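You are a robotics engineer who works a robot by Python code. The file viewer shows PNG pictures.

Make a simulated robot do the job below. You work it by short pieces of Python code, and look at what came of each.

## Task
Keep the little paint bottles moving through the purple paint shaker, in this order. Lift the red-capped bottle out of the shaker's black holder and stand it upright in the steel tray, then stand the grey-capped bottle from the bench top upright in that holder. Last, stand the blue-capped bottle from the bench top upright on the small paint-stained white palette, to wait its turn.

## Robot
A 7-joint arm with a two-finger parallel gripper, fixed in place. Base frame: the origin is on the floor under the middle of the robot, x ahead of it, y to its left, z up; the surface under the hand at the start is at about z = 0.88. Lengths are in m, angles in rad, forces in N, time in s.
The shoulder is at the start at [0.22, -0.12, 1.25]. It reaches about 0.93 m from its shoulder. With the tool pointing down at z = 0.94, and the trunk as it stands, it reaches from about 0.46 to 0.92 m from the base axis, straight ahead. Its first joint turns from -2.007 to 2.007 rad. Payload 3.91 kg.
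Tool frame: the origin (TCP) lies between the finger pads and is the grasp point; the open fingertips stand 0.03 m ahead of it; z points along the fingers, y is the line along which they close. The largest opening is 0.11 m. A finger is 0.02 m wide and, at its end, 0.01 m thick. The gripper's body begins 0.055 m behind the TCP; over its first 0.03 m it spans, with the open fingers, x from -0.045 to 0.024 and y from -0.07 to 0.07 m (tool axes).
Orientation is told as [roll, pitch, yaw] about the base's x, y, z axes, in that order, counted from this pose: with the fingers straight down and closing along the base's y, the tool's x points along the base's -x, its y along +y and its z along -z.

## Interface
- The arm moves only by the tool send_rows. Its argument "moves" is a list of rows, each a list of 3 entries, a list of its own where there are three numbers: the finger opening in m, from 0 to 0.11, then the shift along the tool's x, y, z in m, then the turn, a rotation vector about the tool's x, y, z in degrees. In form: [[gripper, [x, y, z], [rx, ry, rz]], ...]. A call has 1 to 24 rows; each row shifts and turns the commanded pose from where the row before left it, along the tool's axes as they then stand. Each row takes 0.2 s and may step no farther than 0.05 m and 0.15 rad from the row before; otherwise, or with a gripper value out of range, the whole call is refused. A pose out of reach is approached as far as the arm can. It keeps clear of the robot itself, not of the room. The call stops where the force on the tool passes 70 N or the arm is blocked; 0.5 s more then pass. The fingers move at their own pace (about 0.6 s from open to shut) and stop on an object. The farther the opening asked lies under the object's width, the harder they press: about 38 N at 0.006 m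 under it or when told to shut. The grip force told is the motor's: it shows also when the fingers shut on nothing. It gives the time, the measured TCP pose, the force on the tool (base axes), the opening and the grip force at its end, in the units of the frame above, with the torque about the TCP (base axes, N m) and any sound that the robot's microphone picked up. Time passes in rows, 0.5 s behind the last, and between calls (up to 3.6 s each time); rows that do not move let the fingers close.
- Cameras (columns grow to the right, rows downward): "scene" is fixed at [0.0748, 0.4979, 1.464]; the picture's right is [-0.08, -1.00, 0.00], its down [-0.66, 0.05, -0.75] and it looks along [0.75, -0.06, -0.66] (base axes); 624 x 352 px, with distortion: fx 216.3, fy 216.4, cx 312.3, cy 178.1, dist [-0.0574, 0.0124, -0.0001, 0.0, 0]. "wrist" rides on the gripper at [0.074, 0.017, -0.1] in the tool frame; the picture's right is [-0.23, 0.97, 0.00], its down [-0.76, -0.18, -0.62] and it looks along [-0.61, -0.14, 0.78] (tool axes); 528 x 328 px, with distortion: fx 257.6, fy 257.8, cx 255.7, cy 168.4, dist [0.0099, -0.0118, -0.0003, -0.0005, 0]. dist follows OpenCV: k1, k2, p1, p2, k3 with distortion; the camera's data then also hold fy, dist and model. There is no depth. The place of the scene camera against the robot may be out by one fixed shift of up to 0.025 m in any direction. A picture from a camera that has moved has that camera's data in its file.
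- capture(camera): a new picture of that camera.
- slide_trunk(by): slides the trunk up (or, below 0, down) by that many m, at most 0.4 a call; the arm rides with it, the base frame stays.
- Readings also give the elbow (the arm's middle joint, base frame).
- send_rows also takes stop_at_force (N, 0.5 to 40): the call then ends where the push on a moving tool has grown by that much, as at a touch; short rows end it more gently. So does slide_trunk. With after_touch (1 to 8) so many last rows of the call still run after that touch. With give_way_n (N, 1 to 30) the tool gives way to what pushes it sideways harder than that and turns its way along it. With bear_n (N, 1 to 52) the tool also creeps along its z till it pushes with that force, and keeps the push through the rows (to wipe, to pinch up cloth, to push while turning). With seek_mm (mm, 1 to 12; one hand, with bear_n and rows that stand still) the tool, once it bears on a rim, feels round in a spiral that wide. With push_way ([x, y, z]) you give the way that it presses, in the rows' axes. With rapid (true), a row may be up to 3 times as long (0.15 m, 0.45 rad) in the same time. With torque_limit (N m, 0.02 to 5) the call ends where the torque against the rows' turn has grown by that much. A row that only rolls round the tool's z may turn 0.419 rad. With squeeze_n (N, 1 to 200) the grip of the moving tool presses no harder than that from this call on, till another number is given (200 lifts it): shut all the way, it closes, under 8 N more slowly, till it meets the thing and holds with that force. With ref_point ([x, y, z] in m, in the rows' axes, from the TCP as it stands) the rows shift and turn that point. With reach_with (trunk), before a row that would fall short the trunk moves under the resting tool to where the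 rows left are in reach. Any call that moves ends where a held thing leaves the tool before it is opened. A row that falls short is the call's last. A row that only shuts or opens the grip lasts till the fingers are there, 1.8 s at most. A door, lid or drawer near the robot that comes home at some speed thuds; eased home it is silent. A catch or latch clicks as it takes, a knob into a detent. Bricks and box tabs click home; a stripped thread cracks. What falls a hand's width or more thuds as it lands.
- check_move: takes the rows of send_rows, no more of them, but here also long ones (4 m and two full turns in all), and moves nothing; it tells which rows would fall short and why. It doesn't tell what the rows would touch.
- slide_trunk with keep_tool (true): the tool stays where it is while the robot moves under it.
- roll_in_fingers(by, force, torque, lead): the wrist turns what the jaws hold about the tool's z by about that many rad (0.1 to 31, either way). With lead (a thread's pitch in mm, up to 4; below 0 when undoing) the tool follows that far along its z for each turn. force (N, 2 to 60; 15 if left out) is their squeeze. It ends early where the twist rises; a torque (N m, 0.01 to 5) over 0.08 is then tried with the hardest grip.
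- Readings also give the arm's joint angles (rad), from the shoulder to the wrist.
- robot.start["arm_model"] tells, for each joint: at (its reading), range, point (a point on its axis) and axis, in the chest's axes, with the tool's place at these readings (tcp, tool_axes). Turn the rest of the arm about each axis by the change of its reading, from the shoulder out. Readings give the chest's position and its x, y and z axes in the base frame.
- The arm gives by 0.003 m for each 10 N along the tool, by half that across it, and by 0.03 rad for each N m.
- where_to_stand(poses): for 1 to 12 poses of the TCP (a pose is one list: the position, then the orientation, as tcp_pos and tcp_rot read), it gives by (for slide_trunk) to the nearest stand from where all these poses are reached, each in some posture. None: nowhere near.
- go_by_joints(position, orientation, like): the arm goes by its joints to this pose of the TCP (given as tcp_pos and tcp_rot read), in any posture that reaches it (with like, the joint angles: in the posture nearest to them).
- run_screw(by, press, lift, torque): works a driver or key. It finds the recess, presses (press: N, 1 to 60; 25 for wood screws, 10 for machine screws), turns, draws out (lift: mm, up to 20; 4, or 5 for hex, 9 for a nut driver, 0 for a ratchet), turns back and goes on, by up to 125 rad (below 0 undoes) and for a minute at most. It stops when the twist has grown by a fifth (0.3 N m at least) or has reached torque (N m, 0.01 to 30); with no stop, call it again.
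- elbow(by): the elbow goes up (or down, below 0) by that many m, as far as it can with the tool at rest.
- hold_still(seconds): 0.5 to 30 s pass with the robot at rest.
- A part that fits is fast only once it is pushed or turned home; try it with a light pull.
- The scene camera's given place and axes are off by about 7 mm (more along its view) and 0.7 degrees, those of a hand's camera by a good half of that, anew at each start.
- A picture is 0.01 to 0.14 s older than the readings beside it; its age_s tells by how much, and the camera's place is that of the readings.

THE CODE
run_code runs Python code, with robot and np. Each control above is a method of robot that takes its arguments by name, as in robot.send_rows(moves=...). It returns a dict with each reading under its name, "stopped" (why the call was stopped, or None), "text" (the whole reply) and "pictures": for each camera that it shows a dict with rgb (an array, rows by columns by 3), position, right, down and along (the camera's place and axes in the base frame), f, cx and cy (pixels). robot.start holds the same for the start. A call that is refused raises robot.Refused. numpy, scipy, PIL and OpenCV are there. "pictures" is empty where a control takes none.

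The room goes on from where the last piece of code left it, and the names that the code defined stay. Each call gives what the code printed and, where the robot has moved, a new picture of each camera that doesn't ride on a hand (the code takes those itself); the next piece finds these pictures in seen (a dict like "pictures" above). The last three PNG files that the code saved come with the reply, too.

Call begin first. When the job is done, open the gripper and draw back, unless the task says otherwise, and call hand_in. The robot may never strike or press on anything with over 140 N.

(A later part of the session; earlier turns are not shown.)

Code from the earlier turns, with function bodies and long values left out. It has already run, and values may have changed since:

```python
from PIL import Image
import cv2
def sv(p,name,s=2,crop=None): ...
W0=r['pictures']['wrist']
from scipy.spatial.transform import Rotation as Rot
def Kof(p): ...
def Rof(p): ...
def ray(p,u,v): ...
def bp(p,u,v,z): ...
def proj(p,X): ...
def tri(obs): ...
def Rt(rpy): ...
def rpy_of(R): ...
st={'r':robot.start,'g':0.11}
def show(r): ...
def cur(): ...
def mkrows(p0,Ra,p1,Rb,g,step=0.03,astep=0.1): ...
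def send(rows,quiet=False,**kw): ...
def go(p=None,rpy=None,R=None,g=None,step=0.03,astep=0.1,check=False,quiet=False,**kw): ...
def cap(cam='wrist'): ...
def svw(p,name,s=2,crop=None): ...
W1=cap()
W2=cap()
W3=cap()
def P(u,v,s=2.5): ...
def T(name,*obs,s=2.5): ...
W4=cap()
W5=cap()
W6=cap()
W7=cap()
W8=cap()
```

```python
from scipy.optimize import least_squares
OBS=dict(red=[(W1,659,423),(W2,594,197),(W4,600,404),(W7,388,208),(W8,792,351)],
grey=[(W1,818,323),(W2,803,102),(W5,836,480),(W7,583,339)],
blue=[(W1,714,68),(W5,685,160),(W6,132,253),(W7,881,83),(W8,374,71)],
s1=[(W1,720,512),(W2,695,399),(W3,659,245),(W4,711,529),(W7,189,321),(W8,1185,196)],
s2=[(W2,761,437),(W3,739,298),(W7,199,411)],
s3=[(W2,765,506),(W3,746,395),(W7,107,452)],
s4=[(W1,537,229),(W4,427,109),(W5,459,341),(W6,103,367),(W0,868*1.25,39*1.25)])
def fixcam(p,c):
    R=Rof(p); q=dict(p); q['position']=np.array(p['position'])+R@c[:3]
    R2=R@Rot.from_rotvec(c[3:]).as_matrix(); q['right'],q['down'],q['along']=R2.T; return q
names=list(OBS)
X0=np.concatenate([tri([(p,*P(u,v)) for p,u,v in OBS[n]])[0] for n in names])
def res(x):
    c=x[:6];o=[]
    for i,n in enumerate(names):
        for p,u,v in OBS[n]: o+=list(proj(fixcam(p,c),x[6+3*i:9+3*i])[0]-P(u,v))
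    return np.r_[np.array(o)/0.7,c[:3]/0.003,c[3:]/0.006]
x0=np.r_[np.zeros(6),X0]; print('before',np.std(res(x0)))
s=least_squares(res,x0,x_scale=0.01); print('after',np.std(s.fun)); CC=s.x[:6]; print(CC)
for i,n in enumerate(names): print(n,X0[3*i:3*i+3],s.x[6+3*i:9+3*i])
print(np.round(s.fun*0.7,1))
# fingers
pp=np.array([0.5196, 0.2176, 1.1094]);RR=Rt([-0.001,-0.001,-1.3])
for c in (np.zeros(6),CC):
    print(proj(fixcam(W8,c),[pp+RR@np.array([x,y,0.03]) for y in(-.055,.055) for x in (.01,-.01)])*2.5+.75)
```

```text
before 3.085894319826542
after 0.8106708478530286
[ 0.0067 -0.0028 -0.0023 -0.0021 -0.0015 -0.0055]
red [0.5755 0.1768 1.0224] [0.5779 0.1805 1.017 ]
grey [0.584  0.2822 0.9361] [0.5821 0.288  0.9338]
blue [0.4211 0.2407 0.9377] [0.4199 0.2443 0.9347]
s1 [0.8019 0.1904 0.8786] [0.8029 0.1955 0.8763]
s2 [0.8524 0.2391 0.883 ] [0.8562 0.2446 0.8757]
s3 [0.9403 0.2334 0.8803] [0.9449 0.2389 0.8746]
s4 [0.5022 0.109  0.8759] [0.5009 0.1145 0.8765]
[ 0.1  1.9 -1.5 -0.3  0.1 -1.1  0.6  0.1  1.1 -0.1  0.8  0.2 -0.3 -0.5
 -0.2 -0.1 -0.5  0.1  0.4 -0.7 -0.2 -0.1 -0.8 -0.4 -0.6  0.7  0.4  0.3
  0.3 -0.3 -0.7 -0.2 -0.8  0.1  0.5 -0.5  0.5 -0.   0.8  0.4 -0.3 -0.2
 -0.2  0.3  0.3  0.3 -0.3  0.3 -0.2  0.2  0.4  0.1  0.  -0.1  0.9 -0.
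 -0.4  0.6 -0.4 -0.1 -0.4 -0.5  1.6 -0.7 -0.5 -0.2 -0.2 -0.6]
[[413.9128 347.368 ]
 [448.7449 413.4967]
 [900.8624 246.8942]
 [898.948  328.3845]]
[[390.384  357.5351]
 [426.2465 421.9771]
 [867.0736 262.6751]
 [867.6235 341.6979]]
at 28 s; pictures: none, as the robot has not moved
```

```python
FP=[pp+RR@np.array([x,y,0.03]) for y in(-.055,.055) for x in (.01,-.01)]
FO=np.array([P(381,350),P(414,410),P(857,253),P(860,330)])
def res2(x):
    e=proj(fixcam(W8,x[:6]),FP)-FO
    return np.r_[res(x),e[:,0]/1.0,e[:,1]/2.0]
s=least_squares(res2,s.x,x_scale=0.01); print('after',np.std(s.fun)); CC=s.x[:6]; print(CC)
for i,n in enumerate(names): print(n,s.x[6+3*i:9+3*i])
print(np.round(s.fun,1))
def F(p): return fixcam(p,CC)
def T(name,*obs,s=2.5):
    X,res=tri([(F(p),*P(u,v,s)) for p,u,v in obs]); print(name,X,res); return X
def B(p,u,v,z,s=2.5): return bp(F(p),*P(u,v,s),z)
T('hold FL top',(W4,650,260),(W7,527,178),(W8,717,249))
T('hold BL top',(W4,679,392),(W8,855,252),(W2,657,209))
T('hold FR top',(W4,526,309),(W8,710,352))
T('hold FL base',(W4,653,251),(W8,719,215),(W5,655,499))
T('sh BL',(W4,760,382),(W7,434,317),(W8,932,128))
T('tray c',(W1,1166,280),(W6,690,430),(W2,1240,35))
T('tray c2',(W1,1135,85),(W6,562,268),(W7,885,480))
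for u,v in [(690,430),(562,268),(935,35),(1008,280)]: print(B(W6,u,v,0.935))
for u,v in [(683,378),(590,240),(905,48),(955,240)]: print(B(W6,u,v,0.88))
def circ(p,c,r,n=48): return proj(F(p),[np.array(c)+r*np.array([np.cos(a),np.sin(a),0]) for a in np.linspace(0,2*np.pi,n)])
def overlay(p,curves,name,s=5,crop=None):
    im=cv2.resize(p['rgb'],None,fx=s,fy=s,interpolation=cv2.INTER_CUBIC).copy()
    for c in curves:
        cv2.polylines(im,[np.round((c+.5)*s-.5).astype(np.int32)],False,(0,255,0),1,cv2.LINE_AA)
    if crop: im=im[int(crop[1]*s):int(crop[3]*s),int(crop[0]*s):int(crop[2]*s)]
    if name: Image.fromarray(im).save(name)
    return im
red=s.x[6:9];grey=s.x[9:12];blue=s.x[12:15]
a=overlay(W8,[circ(W8,red,.0145),circ(W8,red-[0,0,.014],.0145),circ(W8,red-[0,0,.022],.0165)],None,8,(270,70,360,165))
b=overlay(W5,[circ(W5,grey,.0135),circ(W5,grey-[0,0,.012],.0135),circ(W5,[*grey[:2],.877],.015)],None,8,(290,125,380,220))
Image.fromarray(np.hstack([a,b])).save('o.png')
overlay(W6,[circ(W6,blue,.0145),circ(W6,blue-[0,0,.013],.0145),circ(W6,[*blue[:2],.877],.0165)],'o2.png',8,(20,50,110,130));
```

```text
after 1.0092016700101385
[ 0.0088 -0.0007 -0.0024  0.0018 -0.0054 -0.0078]
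red [0.5777 0.1816 1.0195]
grey [0.5819 0.2884 0.935 ]
blue [0.4204 0.2446 0.9367]
s1 [0.8024 0.1956 0.8773]
s2 [0.8547 0.2445 0.8781]
s3 [0.9416 0.2386 0.8783]
s4 [0.5013 0.1147 0.8774]
[ 0.5  3.3 -2.1 -1.  -0.5 -1.9 -0.6  0.9  0.3 -1.2  1.4  0.4 -0.4 -1.2
 -0.5 -0.1 -1.2  0.2  0.7 -0.5 -1.3 -0.2 -1.3 -0.5 -1.9  1.2 -0.5 -0.7
  0.6  0.1 -0.9 -0.  -1.2 -0.1  0.5 -0.4  1.  -0.6  1.3  0.4 -0.3  0.3
 -0.3  0.3  0.6  0.2 -0.3  1.1 -0.4  0.   0.8 -0.   0.2  0.1  1.  -0.2
 -1.2  0.7  0.1 -0.4 -0.2 -0.3  2.9 -0.2 -0.8  0.3 -0.9 -1.3  1.6  2.8
  1.2  0.5  0.2  1.2  0.6  1.1]
hold FL top [0.5496 0.2024 0.9809] [array([-3.5,  0.9]), array([-2.2,  2.8]), array([-2.9, -3.1])]
hold BL top [0.5998 0.2062 0.9922] [array([0.5, 0.3]), array([-0. , -0.4]), array([-0.6, -0.1])]
hold FR top [0.5541 0.1594 0.9888] [array([ 0.1, -0.2]), array([0.1, 0.1])]
hold FL base [0.555  0.2052 0.9578] [array([-0.5, -1. ]), array([ 0.5, -1.4]), array([-0.7,  1. ])]
sh BL [0.6298 0.2387 0.9522] [array([-0.3, -0.3]), array([-0.6,  0.5]), array([-0.5, -0.4])]
tray c [0.5983 0.4984 0.935 ] [array([0.6, 0.1]), array([0.3, 0.5]), array([-1.3, -0.5])]
tray c2 [0.4754 0.453  0.9368] [array([ 0.6, -0.6]), array([-0.8, -0.8]), array([-1.1,  0.6])]
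[0.5972 0.498  0.935 ]
[0.4775 0.4532 0.935 ]
[0.4134 0.6335 0.935 ]
[0.5353 0.6758 0.935 ]
[0.596  0.4965 0.88  ]
[0.4877 0.4615 0.88  ]
[0.4277 0.6387 0.88  ]
[0.5354 0.6695 0.88  ]
at 28 s; pictures: o.png, o2.png
```

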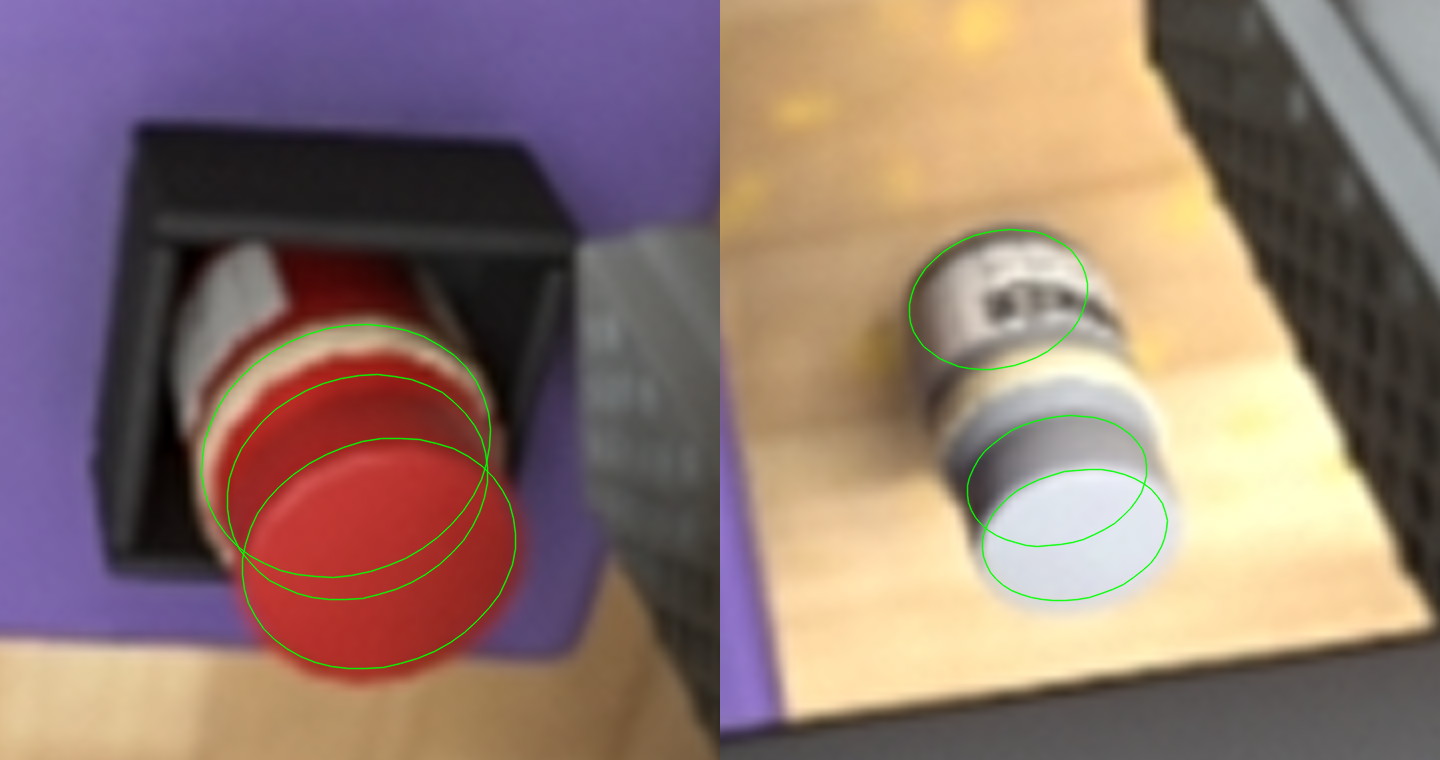

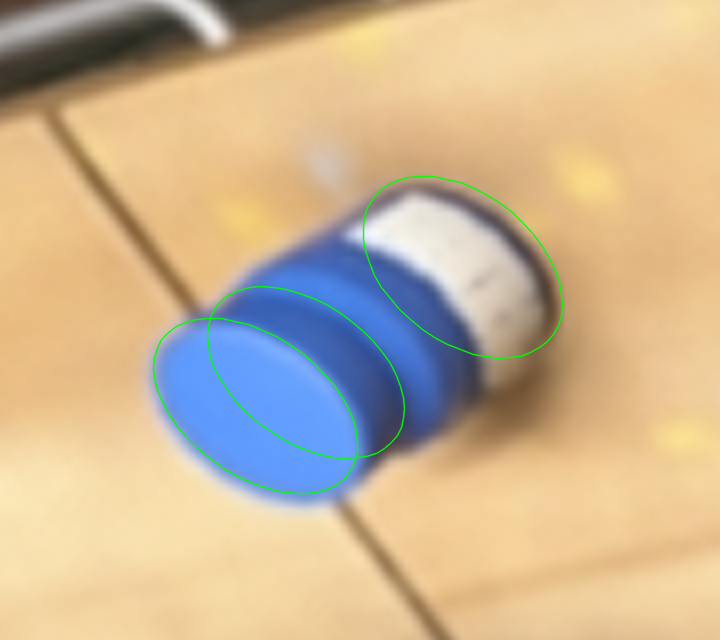

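```python
for pz in ([0.505,0.54,0.95,0,0,0.3],[0.50,0.53,0.95,0,0,0.3],[0.512,0.566,0.95,0,0,0.3]):
    print(pz,robot.where_to_stand(poses=[pz])['text'])
def fine(p,rpy=None,R=None,n=2,tol=0.0007,**kw):
    for i in range(n):
        if np.linalg.norm(cur()[0]-np.array(p))<tol and i>0: break
        r=go(p,rpy=rpy,R=R,quiet=True,**kw)
        if r['stopped']: break
        st['r']=robot.hold_still(seconds=0.5)
    show(st['r'])
go([0.55,0.19,1.10],[0,0,0],g=0.06,quiet=True)
fine([0.578,0.181,1.065],[0,0,0],step=0.015)
W9=cap(); overlay(W9,[circ(W9,red,.015)],'w.png',2.5);
```

```text
[0.505, 0.54, 0.95, 0, 0, 0.3] by: None
[0.5, 0.53, 0.95, 0, 0, 0.3] by: None
[0.512, 0.566, 0.95, 0, 0, 0.3] by: None
t 34.6 pos [0.5776, 0.1818, 1.0648] rot [0.005, -0.002, -0.001] F [0.5, -0.5, 0.1] T [-0.03, -0.01, -0.01] open 0.0604 gf 0.1 stopped None
   q [-0.429, 0.653, 0.346, 1.955, -0.38, 0.59, 1.031] elbow [0.4485, -0.0006, 1.5313] chest [0.222, -0.0004, 1.2498]
   > mean force: [0.25, -0.05, -0.21]
at 35 s; pictures: scene, w.png
```

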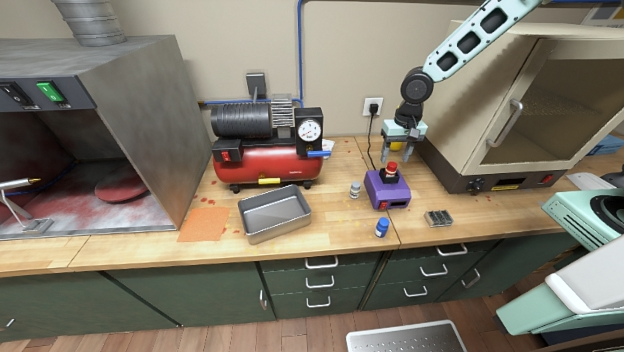

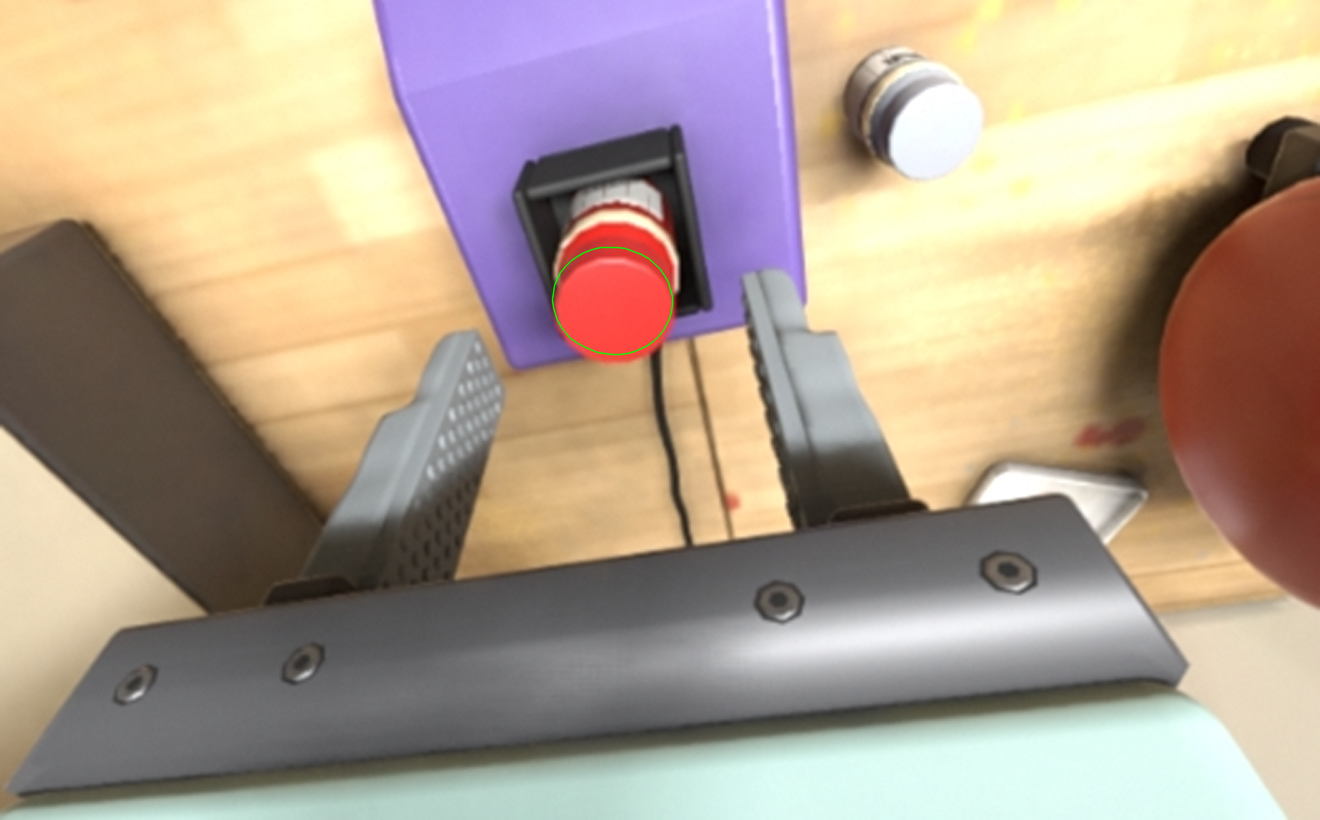

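```python
for pos in ([0.505,0.535,0.95],[0.512,0.566,0.95]):
  for yaw in (0.3,0.8,1.15):
    print(pos,yaw,[(pit,robot.where_to_stand(poses=[pos+[0,pit,yaw]])['text']) for pit in (-0.15,-0.3,-0.45,-0.6)])
AM=robot.start['arm_model']
def fk(q,chest=None):
    chest=np.array(st['r']['chest position']) if chest is None else np.array(chest)
    R=np.eye(3);t=np.zeros(3);pts=[]
    for i in range(7):
        a=np.array(AM['axis'][i]);a=a/np.linalg.norm(a);p=np.array(AM['point'][i])
        pts.append(R@p+t+chest)
        Ri=Rot.from_rotvec(a*(q[i]-AM['at'][i])).as_matrix()
        t=R@(p-Ri@p)+t;R=R@Ri
    return R@np.array(AM['tcp'])+t+chest,R@np.array(AM['tool_axes']).T,np.array(pts)
p,R,pts=fk(st['r']['joint angles']);print(p,rpy_of(R),pts)
for q4 in (0.035,0.2,0.4,0.6,0.8):
    q=list(AM['at']);q[3]=q4;_,_,pts=fk(q);print(q4,np.linalg.norm(pts[5]-pts[1]))
```

```text
[0.505, 0.535, 0.95] 0.3 [(-0.15, 'by: None'), (-0.3, 'by: -0.1'), (-0.45, 'by: -0.1'), (-0.6, 'by: -0.1')]
[0.505, 0.535, 0.95] 0.8 [(-0.15, 'by: -0.1'), (-0.3, 'by: -0.1'), (-0.45, 'by: -0.1'), (-0.6, 'by: -0.1')]
[0.505, 0.535, 0.95] 1.15 [(-0.15, 'by: -0.1'), (-0.3, 'by: -0.1'), (-0.45, 'by: -0.1'), (-0.6, 'by: -0.1')]
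[0.512, 0.566, 0.95] 0.3 [(-0.15, 'by: None'), (-0.3, 'by: None'), (-0.45, 'by: None'), (-0.6, 'by: -0.1')]
[0.512, 0.566, 0.95] 0.8 [(-0.15, 'by: None'), (-0.3, 'by: None'), (-0.45, 'by: -0.1'), (-0.6, 'by: -0.1')]
[0.512, 0.566, 0.95] 1.15 [(-0.15, 'by: None'), (-0.3, 'by: -0.1'), (-0.45, 'by: -0.1'), (-0.6, 'by: -0.1')]
[0.5797 0.1809 1.0664] [ 0.0034 -0.0055 -0.0042] [[ 0.2213 -0.1198  1.1502]
 [ 0.2213 -0.1198  1.2502]
 [ 0.2845 -0.0907  1.3412]
 [ 0.4524  0.0004  1.5317]
 [ 0.5112  0.07    1.4618]
 [ 0.5786  0.1803  1.2714]
 [ 0.579   0.1804  1.2014]]
0.035 0.721309396789972
0.2 0.7240920158380394
0.4 0.7208853117633722
0.6 0.71050161001495
0.8 0.6930458191513257
at 35 s; pictures: scene
```

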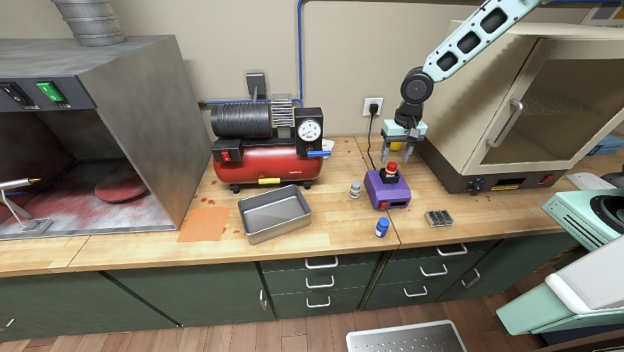

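```python
OBS['red'].append((W9,614,309)); OBS['grey'].append((W9,935,131)); OBS['s1'].append((W9,732,501))
s=least_squares(res2,s.x,x_scale=0.01); print('after',np.std(s.fun)); CC=s.x[:6]; print(CC)
for i,n in enumerate(names): print(n,s.x[6+3*i:9+3*i])
red=s.x[6:9].copy();grey=s.x[9:12].copy();blue=s.x[12:15].copy()
print(B(W9,614,309,1.018),B(W9,614,309,1.02))
Rg=Rt([0,-0.4,0]); print(Rg[:,2])
cR=np.array([0.579,0.1812,1.0125])
pg=cR-0.021*Rg[:,2]
fine(pg+[0,0,0.03],R=Rg,step=0.015)
W10=cap(); overlay(W10,[circ(W10,red,.015)],'w.png',2.5);
```

```text
after 1.0229938177630564
[ 0.0086 -0.0013 -0.0029 -0.0005 -0.0048 -0.008 ]
red [0.5782 0.1815 1.0193]
grey [0.5826 0.2886 0.9346]
blue [0.4203 0.2446 0.9367]
s1 [0.8026 0.1957 0.8778]
s2 [0.855  0.2447 0.8786]
s3 [0.9421 0.2388 0.8786]
s4 [0.5013 0.1146 0.8778]
[0.5798 0.1813 1.018 ] [0.5788 0.1817 1.02  ]
[ 0.3894  0.     -0.9211]
t 37.4 pos [0.5718, 0.181, 1.0631] rot [-0.002, -0.403, 0.0] F [0.0, -0.7, -0.6] T [-0.05, 0.01, 0.01] open 0.0604 gf 0.1 stopped None
   q [-1.094, 0.597, -0.305, 2.169, -0.794, 0.19, 1.632] elbow [0.3435, 0.091, 1.5456] chest [0.2218, -0.0003, 1.2499]
   > mean force: [-0.22, -0.34, 0.19]
at 37 s; pictures: scene, w.png
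```

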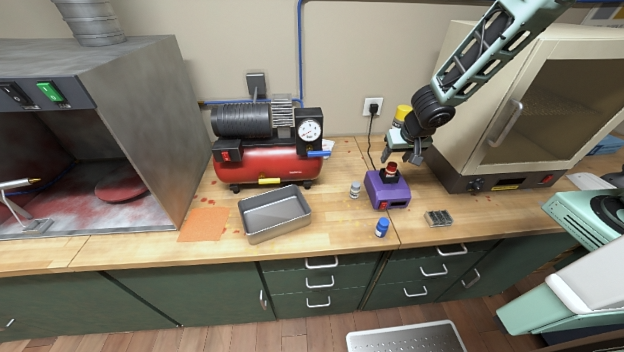

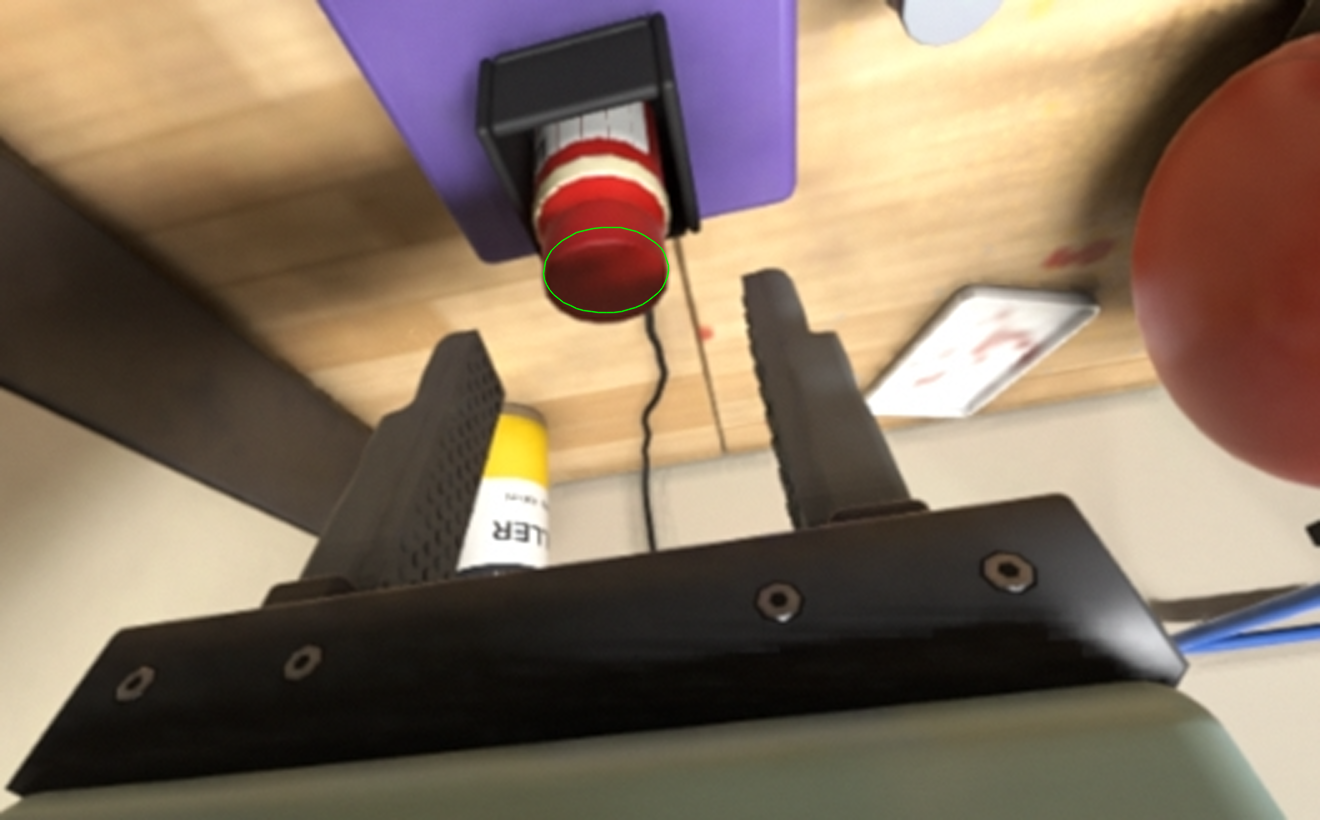

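```python
OBS['red'].append((W10,605,281)); OBS['s1'].append((W10,706,333))
OBS['red']=OBS['red'][1:]
s=least_squares(res2,s.x,x_scale=0.01); print('after',np.std(s.fun)); CC=s.x[:6]; print(CC)
for i,n in enumerate(names): print(n,s.x[6+3*i:9+3*i])
print(np.round(s.fun,1))
red=s.x[6:9].copy();grey=s.x[9:12].copy();blue=s.x[12:15].copy()
T('red',(W9,614,309),(W10,605,281),(W8,792,351),(W7,388,208))
cR=np.array([0.5785,0.1815,1.0145])
pg=cR-0.021*Rg[:,2]
fine(pg,R=Rg,step=0.01,stop_at_force=8)
W11=cap(); overlay(W11,[circ(W11,red,.015)],'w.png',2.5);
```

```text
after 0.9747717946465627
[ 0.0087 -0.0004 -0.003   0.0011 -0.0053 -0.0081]
red [0.5775 0.1817 1.0224]
grey [0.5828 0.2886 0.935 ]
blue [0.4204 0.2446 0.9374]
s1 [0.8018 0.1956 0.8791]
s2 [0.8546 0.2445 0.8792]
s3 [0.9415 0.2386 0.8793]
s4 [0.5013 0.1146 0.8782]
[-2.1 -0.3 -0.4  0.1 -1.3  2.6  0.7  0.7 -0.9 -1.1  1.  -1.4  1.5  0.6
 -0.1 -0.4 -0.4 -0.  -1.8  0.2 -0.2 -1.   0.7 -0.6 -1.3 -0.1 -1.3 -0.6
 -1.8  1.2 -0.4 -0.7  0.6  0.2 -1.  -0.  -1.2 -0.3  0.5 -0.2  0.9 -0.5
  1.4  0.9  0.4  0.3  0.3 -1.1 -0.3  0.2 -0.3  0.2  0.5  0.2 -0.3  1.
 -0.3  0.   0.7 -0.   0.2  0.1  1.  -0.2 -1.2  0.7  0.1 -0.5 -0.1 -0.2
  2.9 -0.1 -1.   0.2 -0.9 -1.3  2.1  3.2  1.   0.3 -0.1  0.9  0.4  0.9]
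red [0.5773 0.1816 1.0223] [array([-1. , -1.1]), array([ 0.3, -1.3]), array([0.2, 0.6]), array([-0.8,  1.4])]
t 39.6 pos [0.5702, 0.1812, 1.0333] rot [0.006, -0.4, -0.007] F [0.0, -0.3, 0.5] T [0.0, 0.02, 0.02] open 0.0604 gf 0.0 stopped None
   q [-1.164, 0.682, -0.391, 2.173, -0.799, 0.087, 1.679] elbow [0.3408, 0.1205, 1.5223] chest [0.2218, -0.0002, 1.2499]
   > mean force: [-0.32, 0.17, 0.21]
at 40 s; pictures: scene, w.png
```

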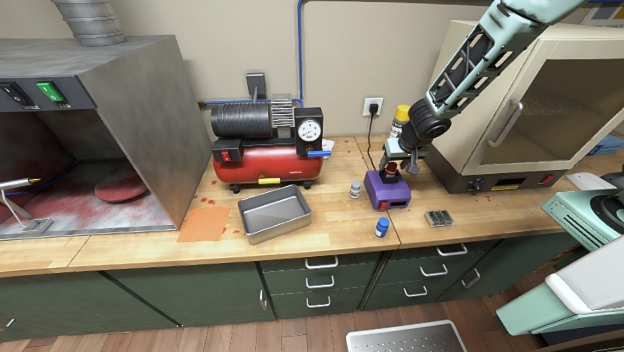

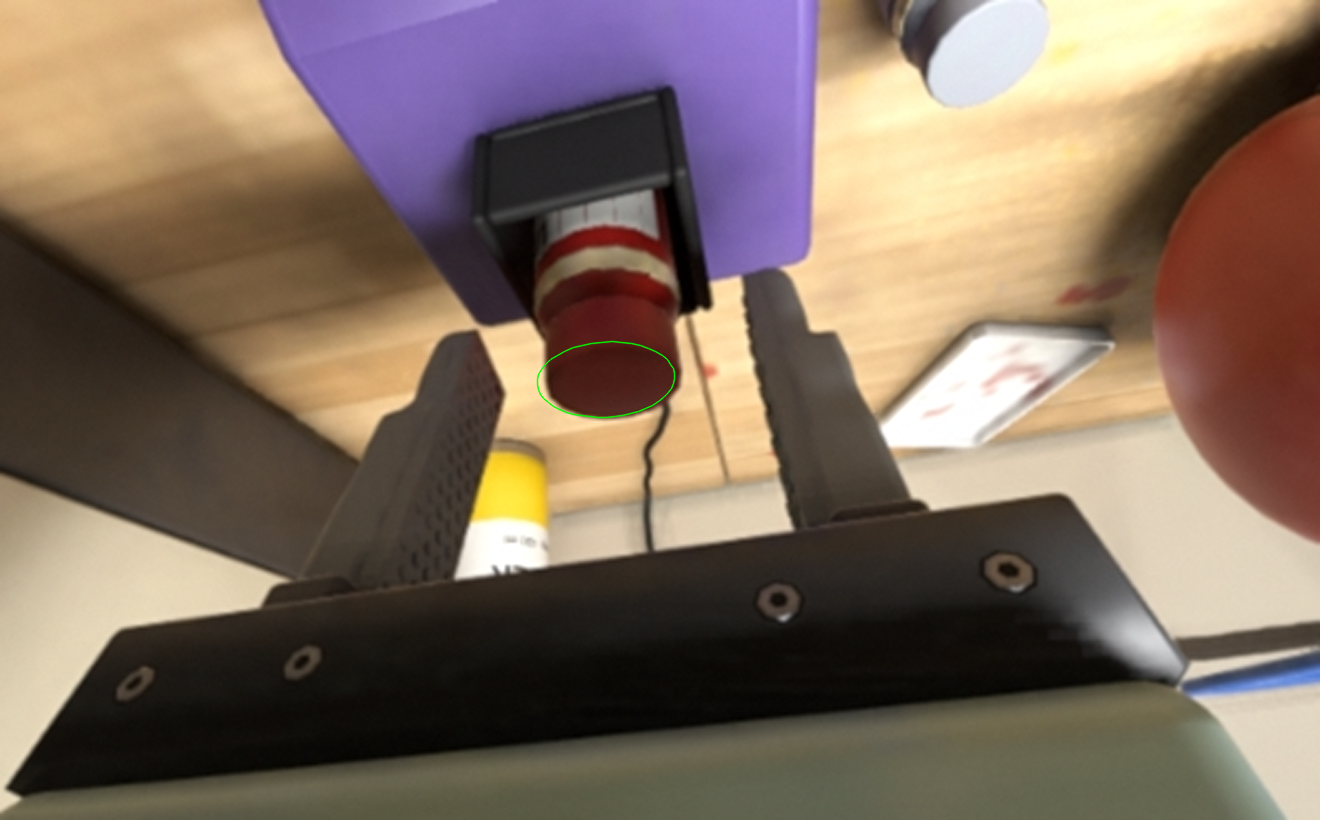

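```python
def grip(g,n=3,**kw):
    st['g']=g
    return send([[g,[0,0,0],[0,0,0]]]*n,**kw)
r=grip(0.0,4,squeeze_n=20)
Wg=cap(); sv(Wg,'w0.png',2.5)
p0,Rr=cur(); pgr=p0.copy(); Rgr=Rr.copy()
if 0.024<r['opening']<0.036:
    go(p0+[0,0,0.015],step=0.005,stop_at_force=10)
    if not st['r']['stopped']: go(p0+[0,0,0.075],step=0.01,stop_at_force=10)
    Wh=cap(); sv(Wh,'w.png',2.5)
```

```text
t 42.2 pos [0.5701, 0.1812, 1.0334] rot [0.004, -0.404, -0.003] F [-0.4, 1.0, 0.2] T [0.0, 0.0, 0.02] open 0.0315 gf 17.1 stopped None
   q [-1.176, 0.686, -0.403, 2.175, -0.798, 0.082, 1.682] elbow [0.3362, 0.1218, 1.5228] chest [0.2218, -0.0002, 1.2499]
   > mean force: [-0.07, -0.14, -0.19]
   > joints allow a turn about the tool's z of: [3.142, -5.236]
t 43.4 pos [0.5705, 0.1821, 1.0483] rot [0.004, -0.404, -0.003] F [0.4, -0.4, -1.3] T [-0.02, -0.01, 0.02] open 0.0315 gf 17.0 stopped None
   q [-1.148, 0.641, -0.367, 2.176, -0.792, 0.127, 1.658] elbow [0.3378, 0.1129, 1.5331] chest [0.2218, -0.0002, 1.2499]
   > joints allow a turn about the tool's z of: [2.967, -5.061]
t 46.2 pos [0.5698, 0.1805, 1.1081] rot [0.004, -0.404, -0.005] F [0.8, -0.1, -0.4] T [0.0, 0.02, 0.0] open 0.0315 gf 17.6 stopped None
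   q [-0.974, 0.469, -0.159, 2.169, -0.787, 0.321, 1.574] elbow [0.3401, 0.0458, 1.5734] chest [0.2218, -0.0004, 1.2504]
   > joints allow a turn about the tool's z of: [2.793, -4.887]
at 46 s; pictures: scene, w0.png, w.png
```

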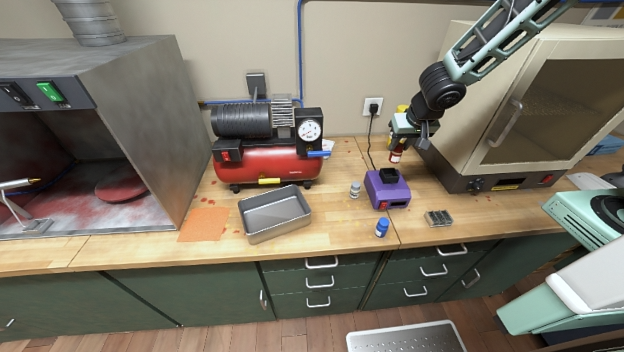

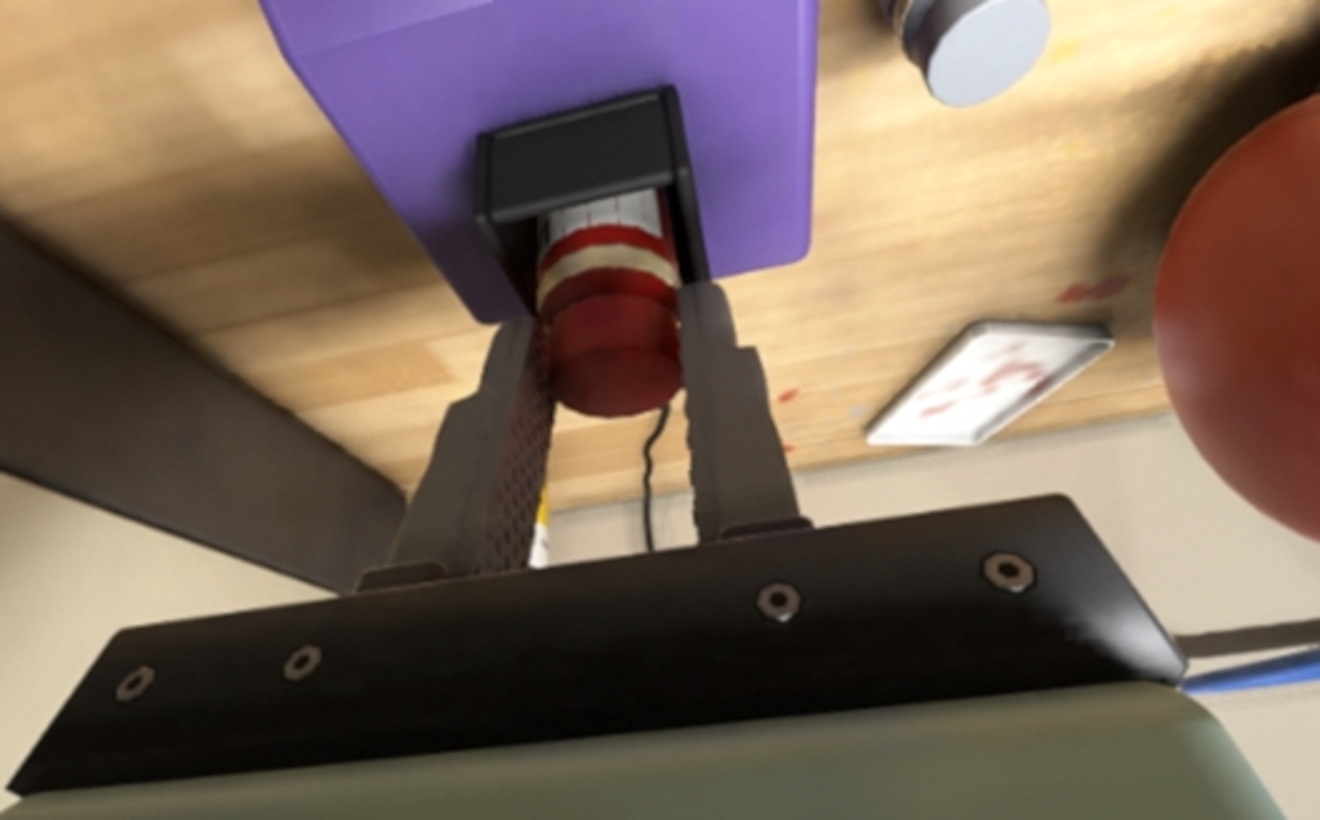

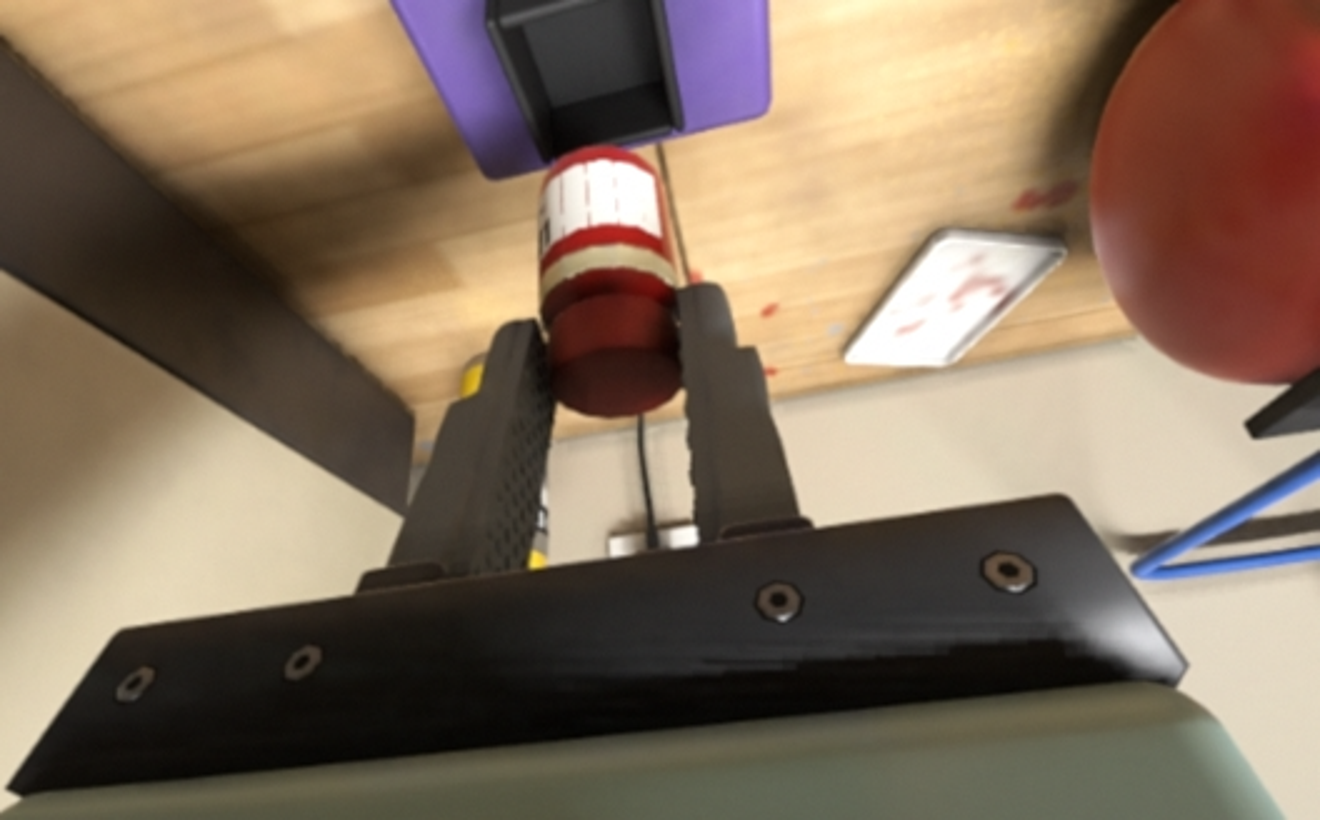

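```python
def Rz(a): return Rot.from_euler('z',a).as_matrix()
go([0.47,0.27,1.10],R=Rz(0.3)@Rgr,step=0.02,astep=0.08)
go([0.46,0.45,1.08],R=Rz(1.0)@Rgr,step=0.02,astep=0.08)
go([0.495,0.54,1.04],R=Rz(1.15)@Rgr,step=0.015,astep=0.08)
W12=cap(); sv(W12,'w.png',2.5); sv(cap('scene'),'s.png',5,(220,90,420,260))
```

```text
t 48.5 pos [0.4688, 0.2691, 1.1001] rot [0.002, -0.404, 0.298] F [0.1, -0.4, 0.7] T [0.01, -0.01, 0.0] open 0.0315 gf 17.2 stopped None
   q [-1.236, 0.487, -0.122, 2.171, -0.862, 0.316, 1.641] elbow [0.2935, 0.0807, 1.5702] chest [0.2216, -0.0002, 1.2504]
   > joints allow a turn about the tool's z of: [2.094, -5.061]
t 51.0 pos [0.4609, 0.4497, 1.0814] rot [0.009, -0.406, 0.997] F [-0.1, 0.4, -0.5] T [0.0, 0.03, 0.02] open 0.0315 gf 17.0 stopped None
   q [-0.949, 0.784, 0.351, 1.679, -0.819, 0.415, 0.864] elbow [0.3796, 0.1287, 1.4943] chest [0.2218, -0.0, 1.2504]
   > joints allow a turn about the tool's z of: [2.967, -4.189]
t 53.1 pos [0.4954, 0.5399, 1.0393] rot [0.009, -0.407, 1.148] F [0.7, -0.9, -0.5] T [0.05, -0.01, 0.0] open 0.0315 gf 16.7 stopped None
   q [-0.908, 1.096, 0.513, 1.22, -0.798, 0.592, 0.529] elbow [0.4216, 0.1723, 1.3957] chest [0.2218, 0.0002, 1.25]
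   > joints allow a turn about the tool's z of: [3.491, -3.665]
at 53 s; pictures: scene, w.png, s.png
```

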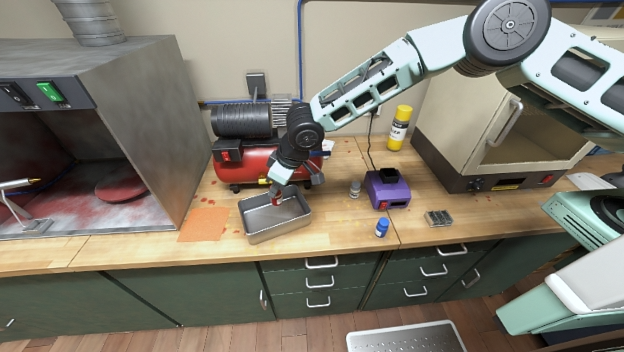

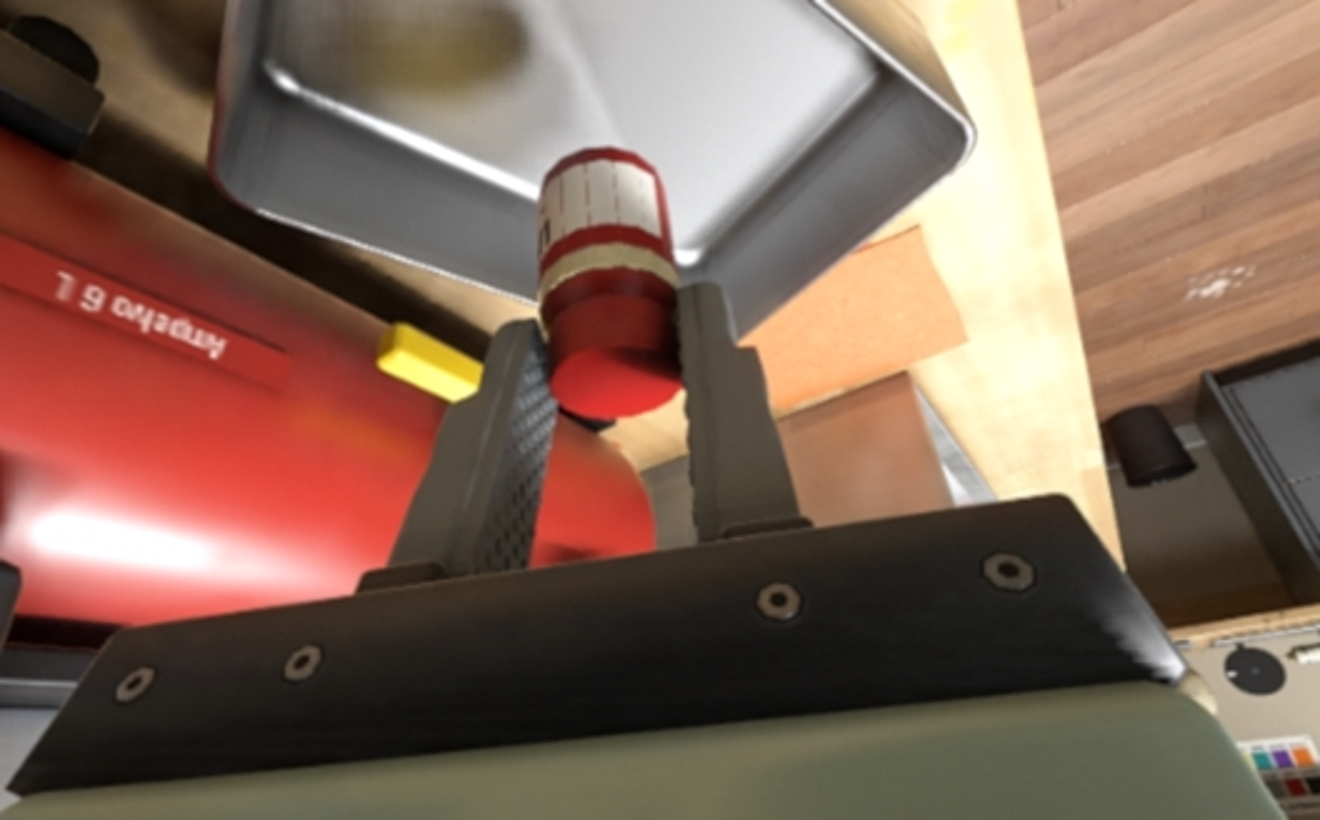

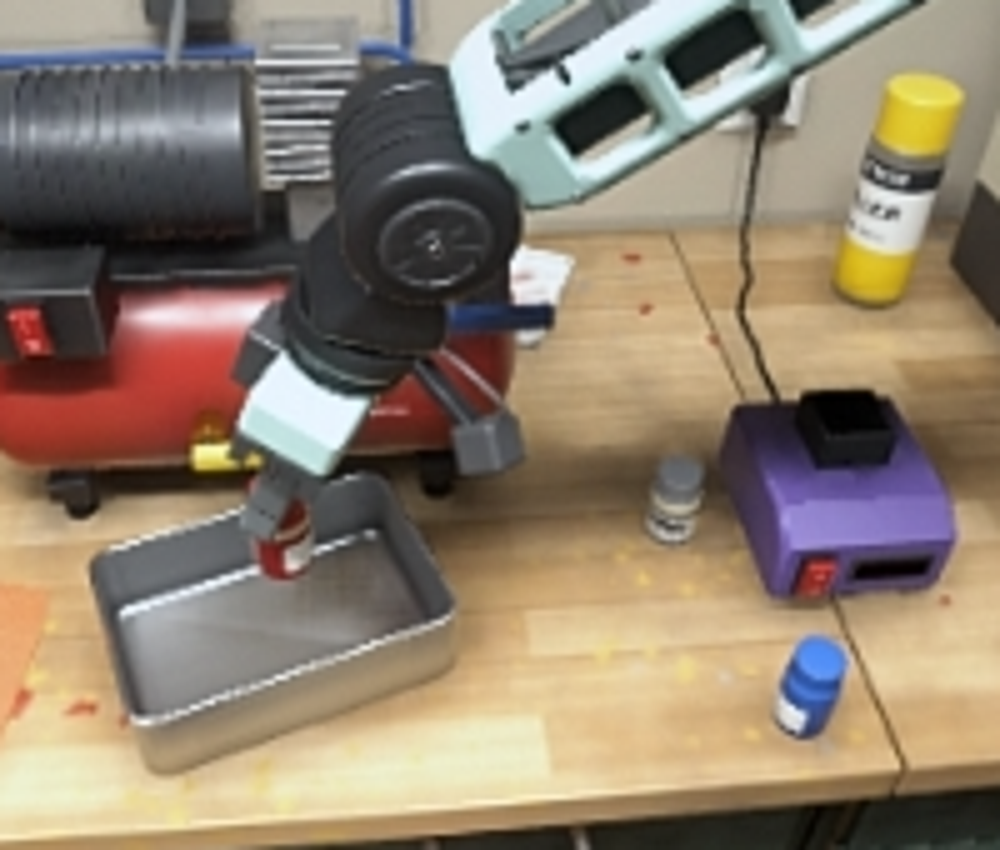

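```python
Rp=Rz(1.15)@Rgr
fine([0.502,0.548,0.972],R=Rp,step=0.012,stop_at_force=6)
if not st['r']['stopped']:
    r=go([0.502,0.548,0.940],R=Rp,step=0.002,stop_at_force=3)
    st['r']=robot.hold_still(seconds=0.6); show(st['r'])
W13=cap(); sv(W13,'w.png',2.5); sv(cap('scene'),'s.png',5,(220,90,420,260))
```

```text
t 57.9 pos [0.5012, 0.5472, 0.9721] rot [0.002, -0.405, 1.141] F [-0.3, -0.1, -1.1] T [-0.01, -0.05, 0.03] open 0.0315 gf 17.1 stopped None
   q [-0.951, 1.227, 0.454, 1.129, -0.819, 0.529, 0.545] elbow [0.4222, 0.1906, 1.343] chest [0.2219, 0.0002, 1.25]
   > mean force: [-0.03, 0.0, -0.19]
t 60.4 pos [0.5012, 0.5483, 0.9557] rot [-0.001, -0.403, 1.15] F [-1.0, -0.6, -0.5] T [0.0, 0.0, 0.02] open 0.0315 gf 17.1 stopped stopped in row 10: the force on the tool changed by as much as was asked; the commanded pose now lies on the row's line, as far along as the tool got
   q [-0.956, 1.26, 0.449, 1.108, -0.819, 0.518, 0.532] elbow [0.4216, 0.1944, 1.3352] chest [0.2218, 0.0002, 1.25]
   > joints allow a turn about the tool's z of: [3.491, -3.665]
   > stopped in row 10: the force on the tool changed by as much as was asked; the commanded pose now lies on the row's line, as far along as the tool got
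t 61.0 pos [0.5007, 0.5495, 0.9566] rot [0.001, -0.403, 1.15] F [0.4, -0.8, -0.8] T [-0.02, 0.03, 0.0] open 0.0315 gf 17.6 stopped None
   q [-0.956, 1.26, 0.45, 1.105, -0.819, 0.518, 0.531] elbow [0.4216, 0.1944, 1.3352] chest [0.2218, 0.0002, 1.25]
   > mean force: [0.27, -0.1, -0.16]
at 61 s; pictures: scene, w.png, s.png
```

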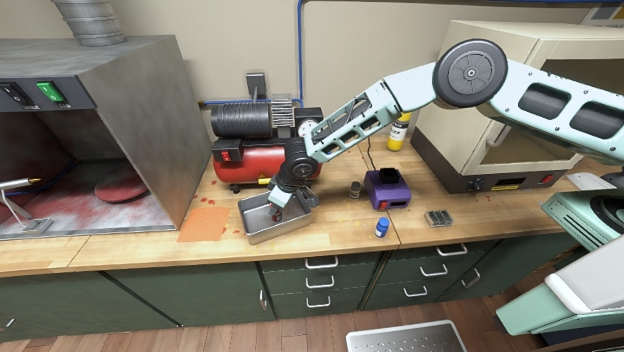

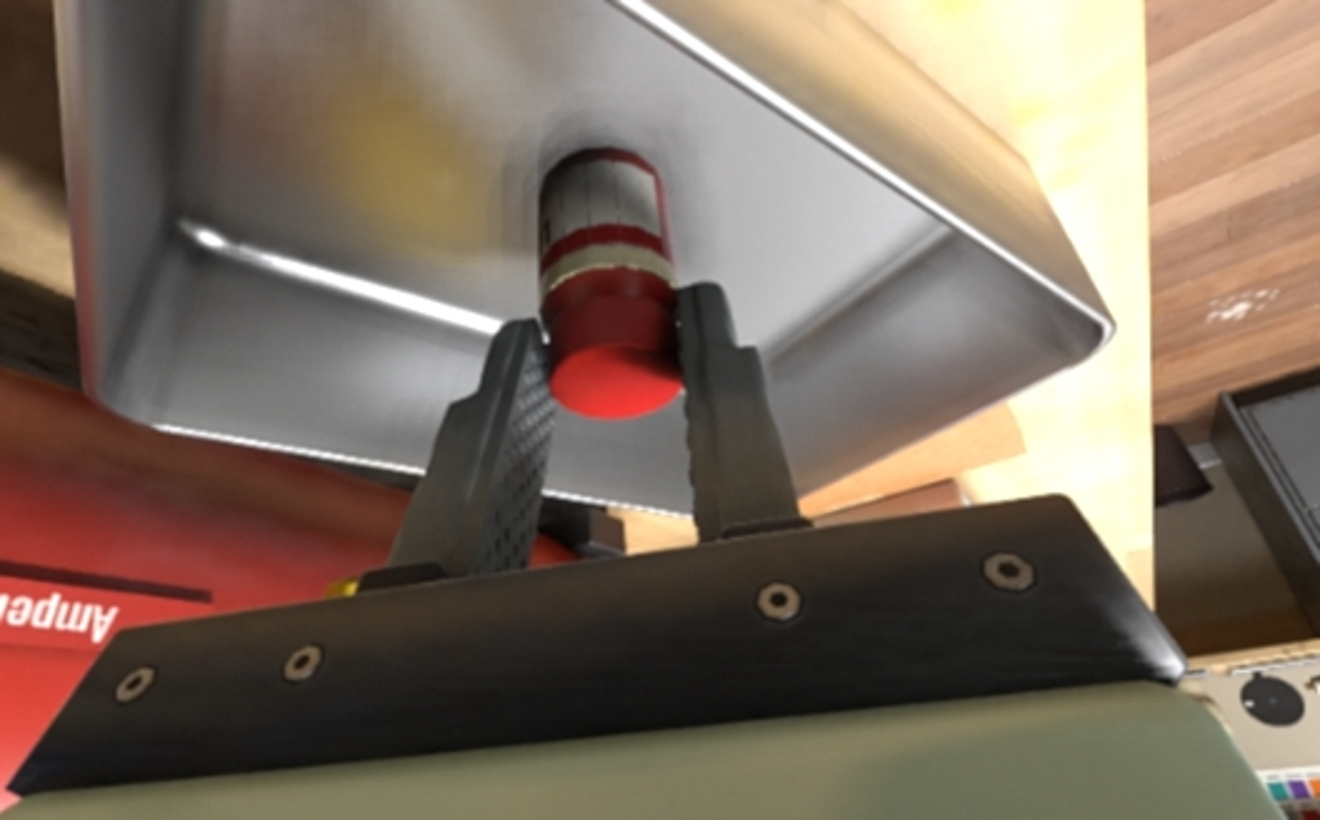

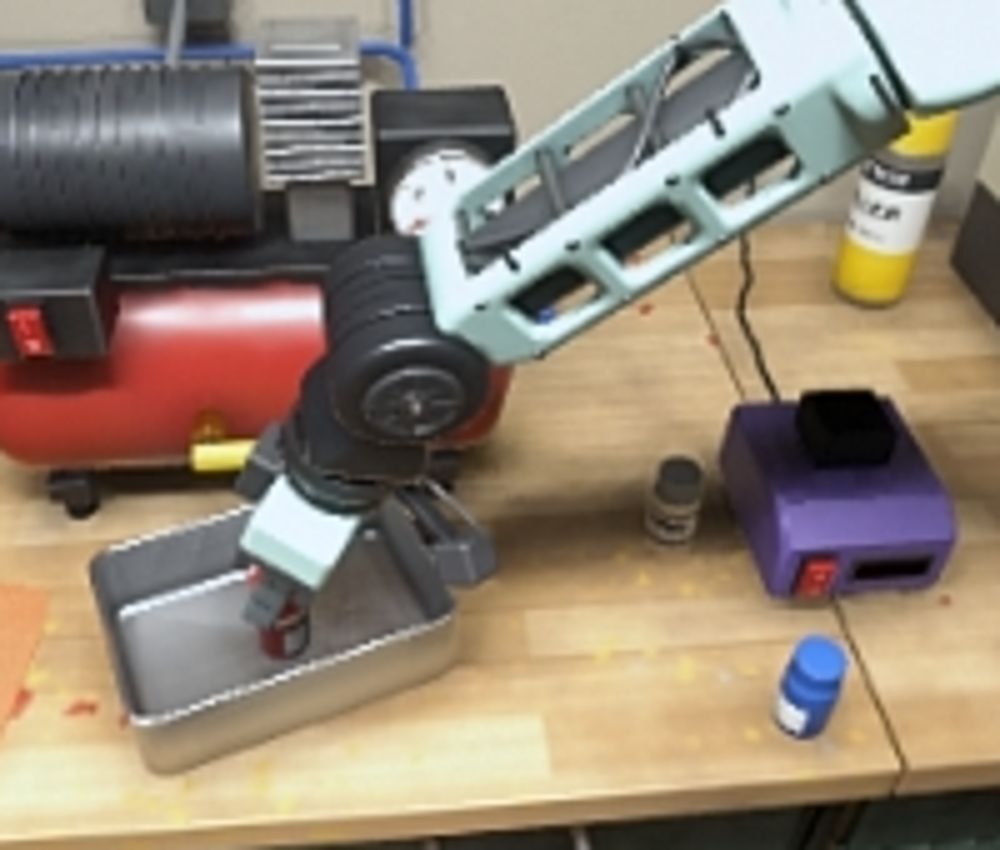

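```python
def nudge(d,n=3,**kw):
    R=cur()[1]
    return send([[st['g'],[float(x) for x in R.T@np.array(d)],[0,0,0]]]+[[st['g'],[0,0,0],[0,0,0]]]*n,**kw)
r=nudge([0,0,-0.0015])
```

```text
t 61.9 pos [0.5012, 0.5492, 0.9565] rot [0.005, -0.405, 1.148] F [-0.5, -0.1, 3.6] T [0.0, 0.06, 0.03] open 0.0315 gf 17.2 stopped None
   q [-0.955, 1.26, 0.45, 1.107, -0.819, 0.517, 0.529] elbow [0.4228, 0.1944, 1.337] chest [0.2217, 0.0001, 1.2501]
   > mean force: [-0.38, 0.0, 3.18]
   > joints allow a turn about the tool's z of: [3.491, -3.665]
at 62 s; pictures: scene
```

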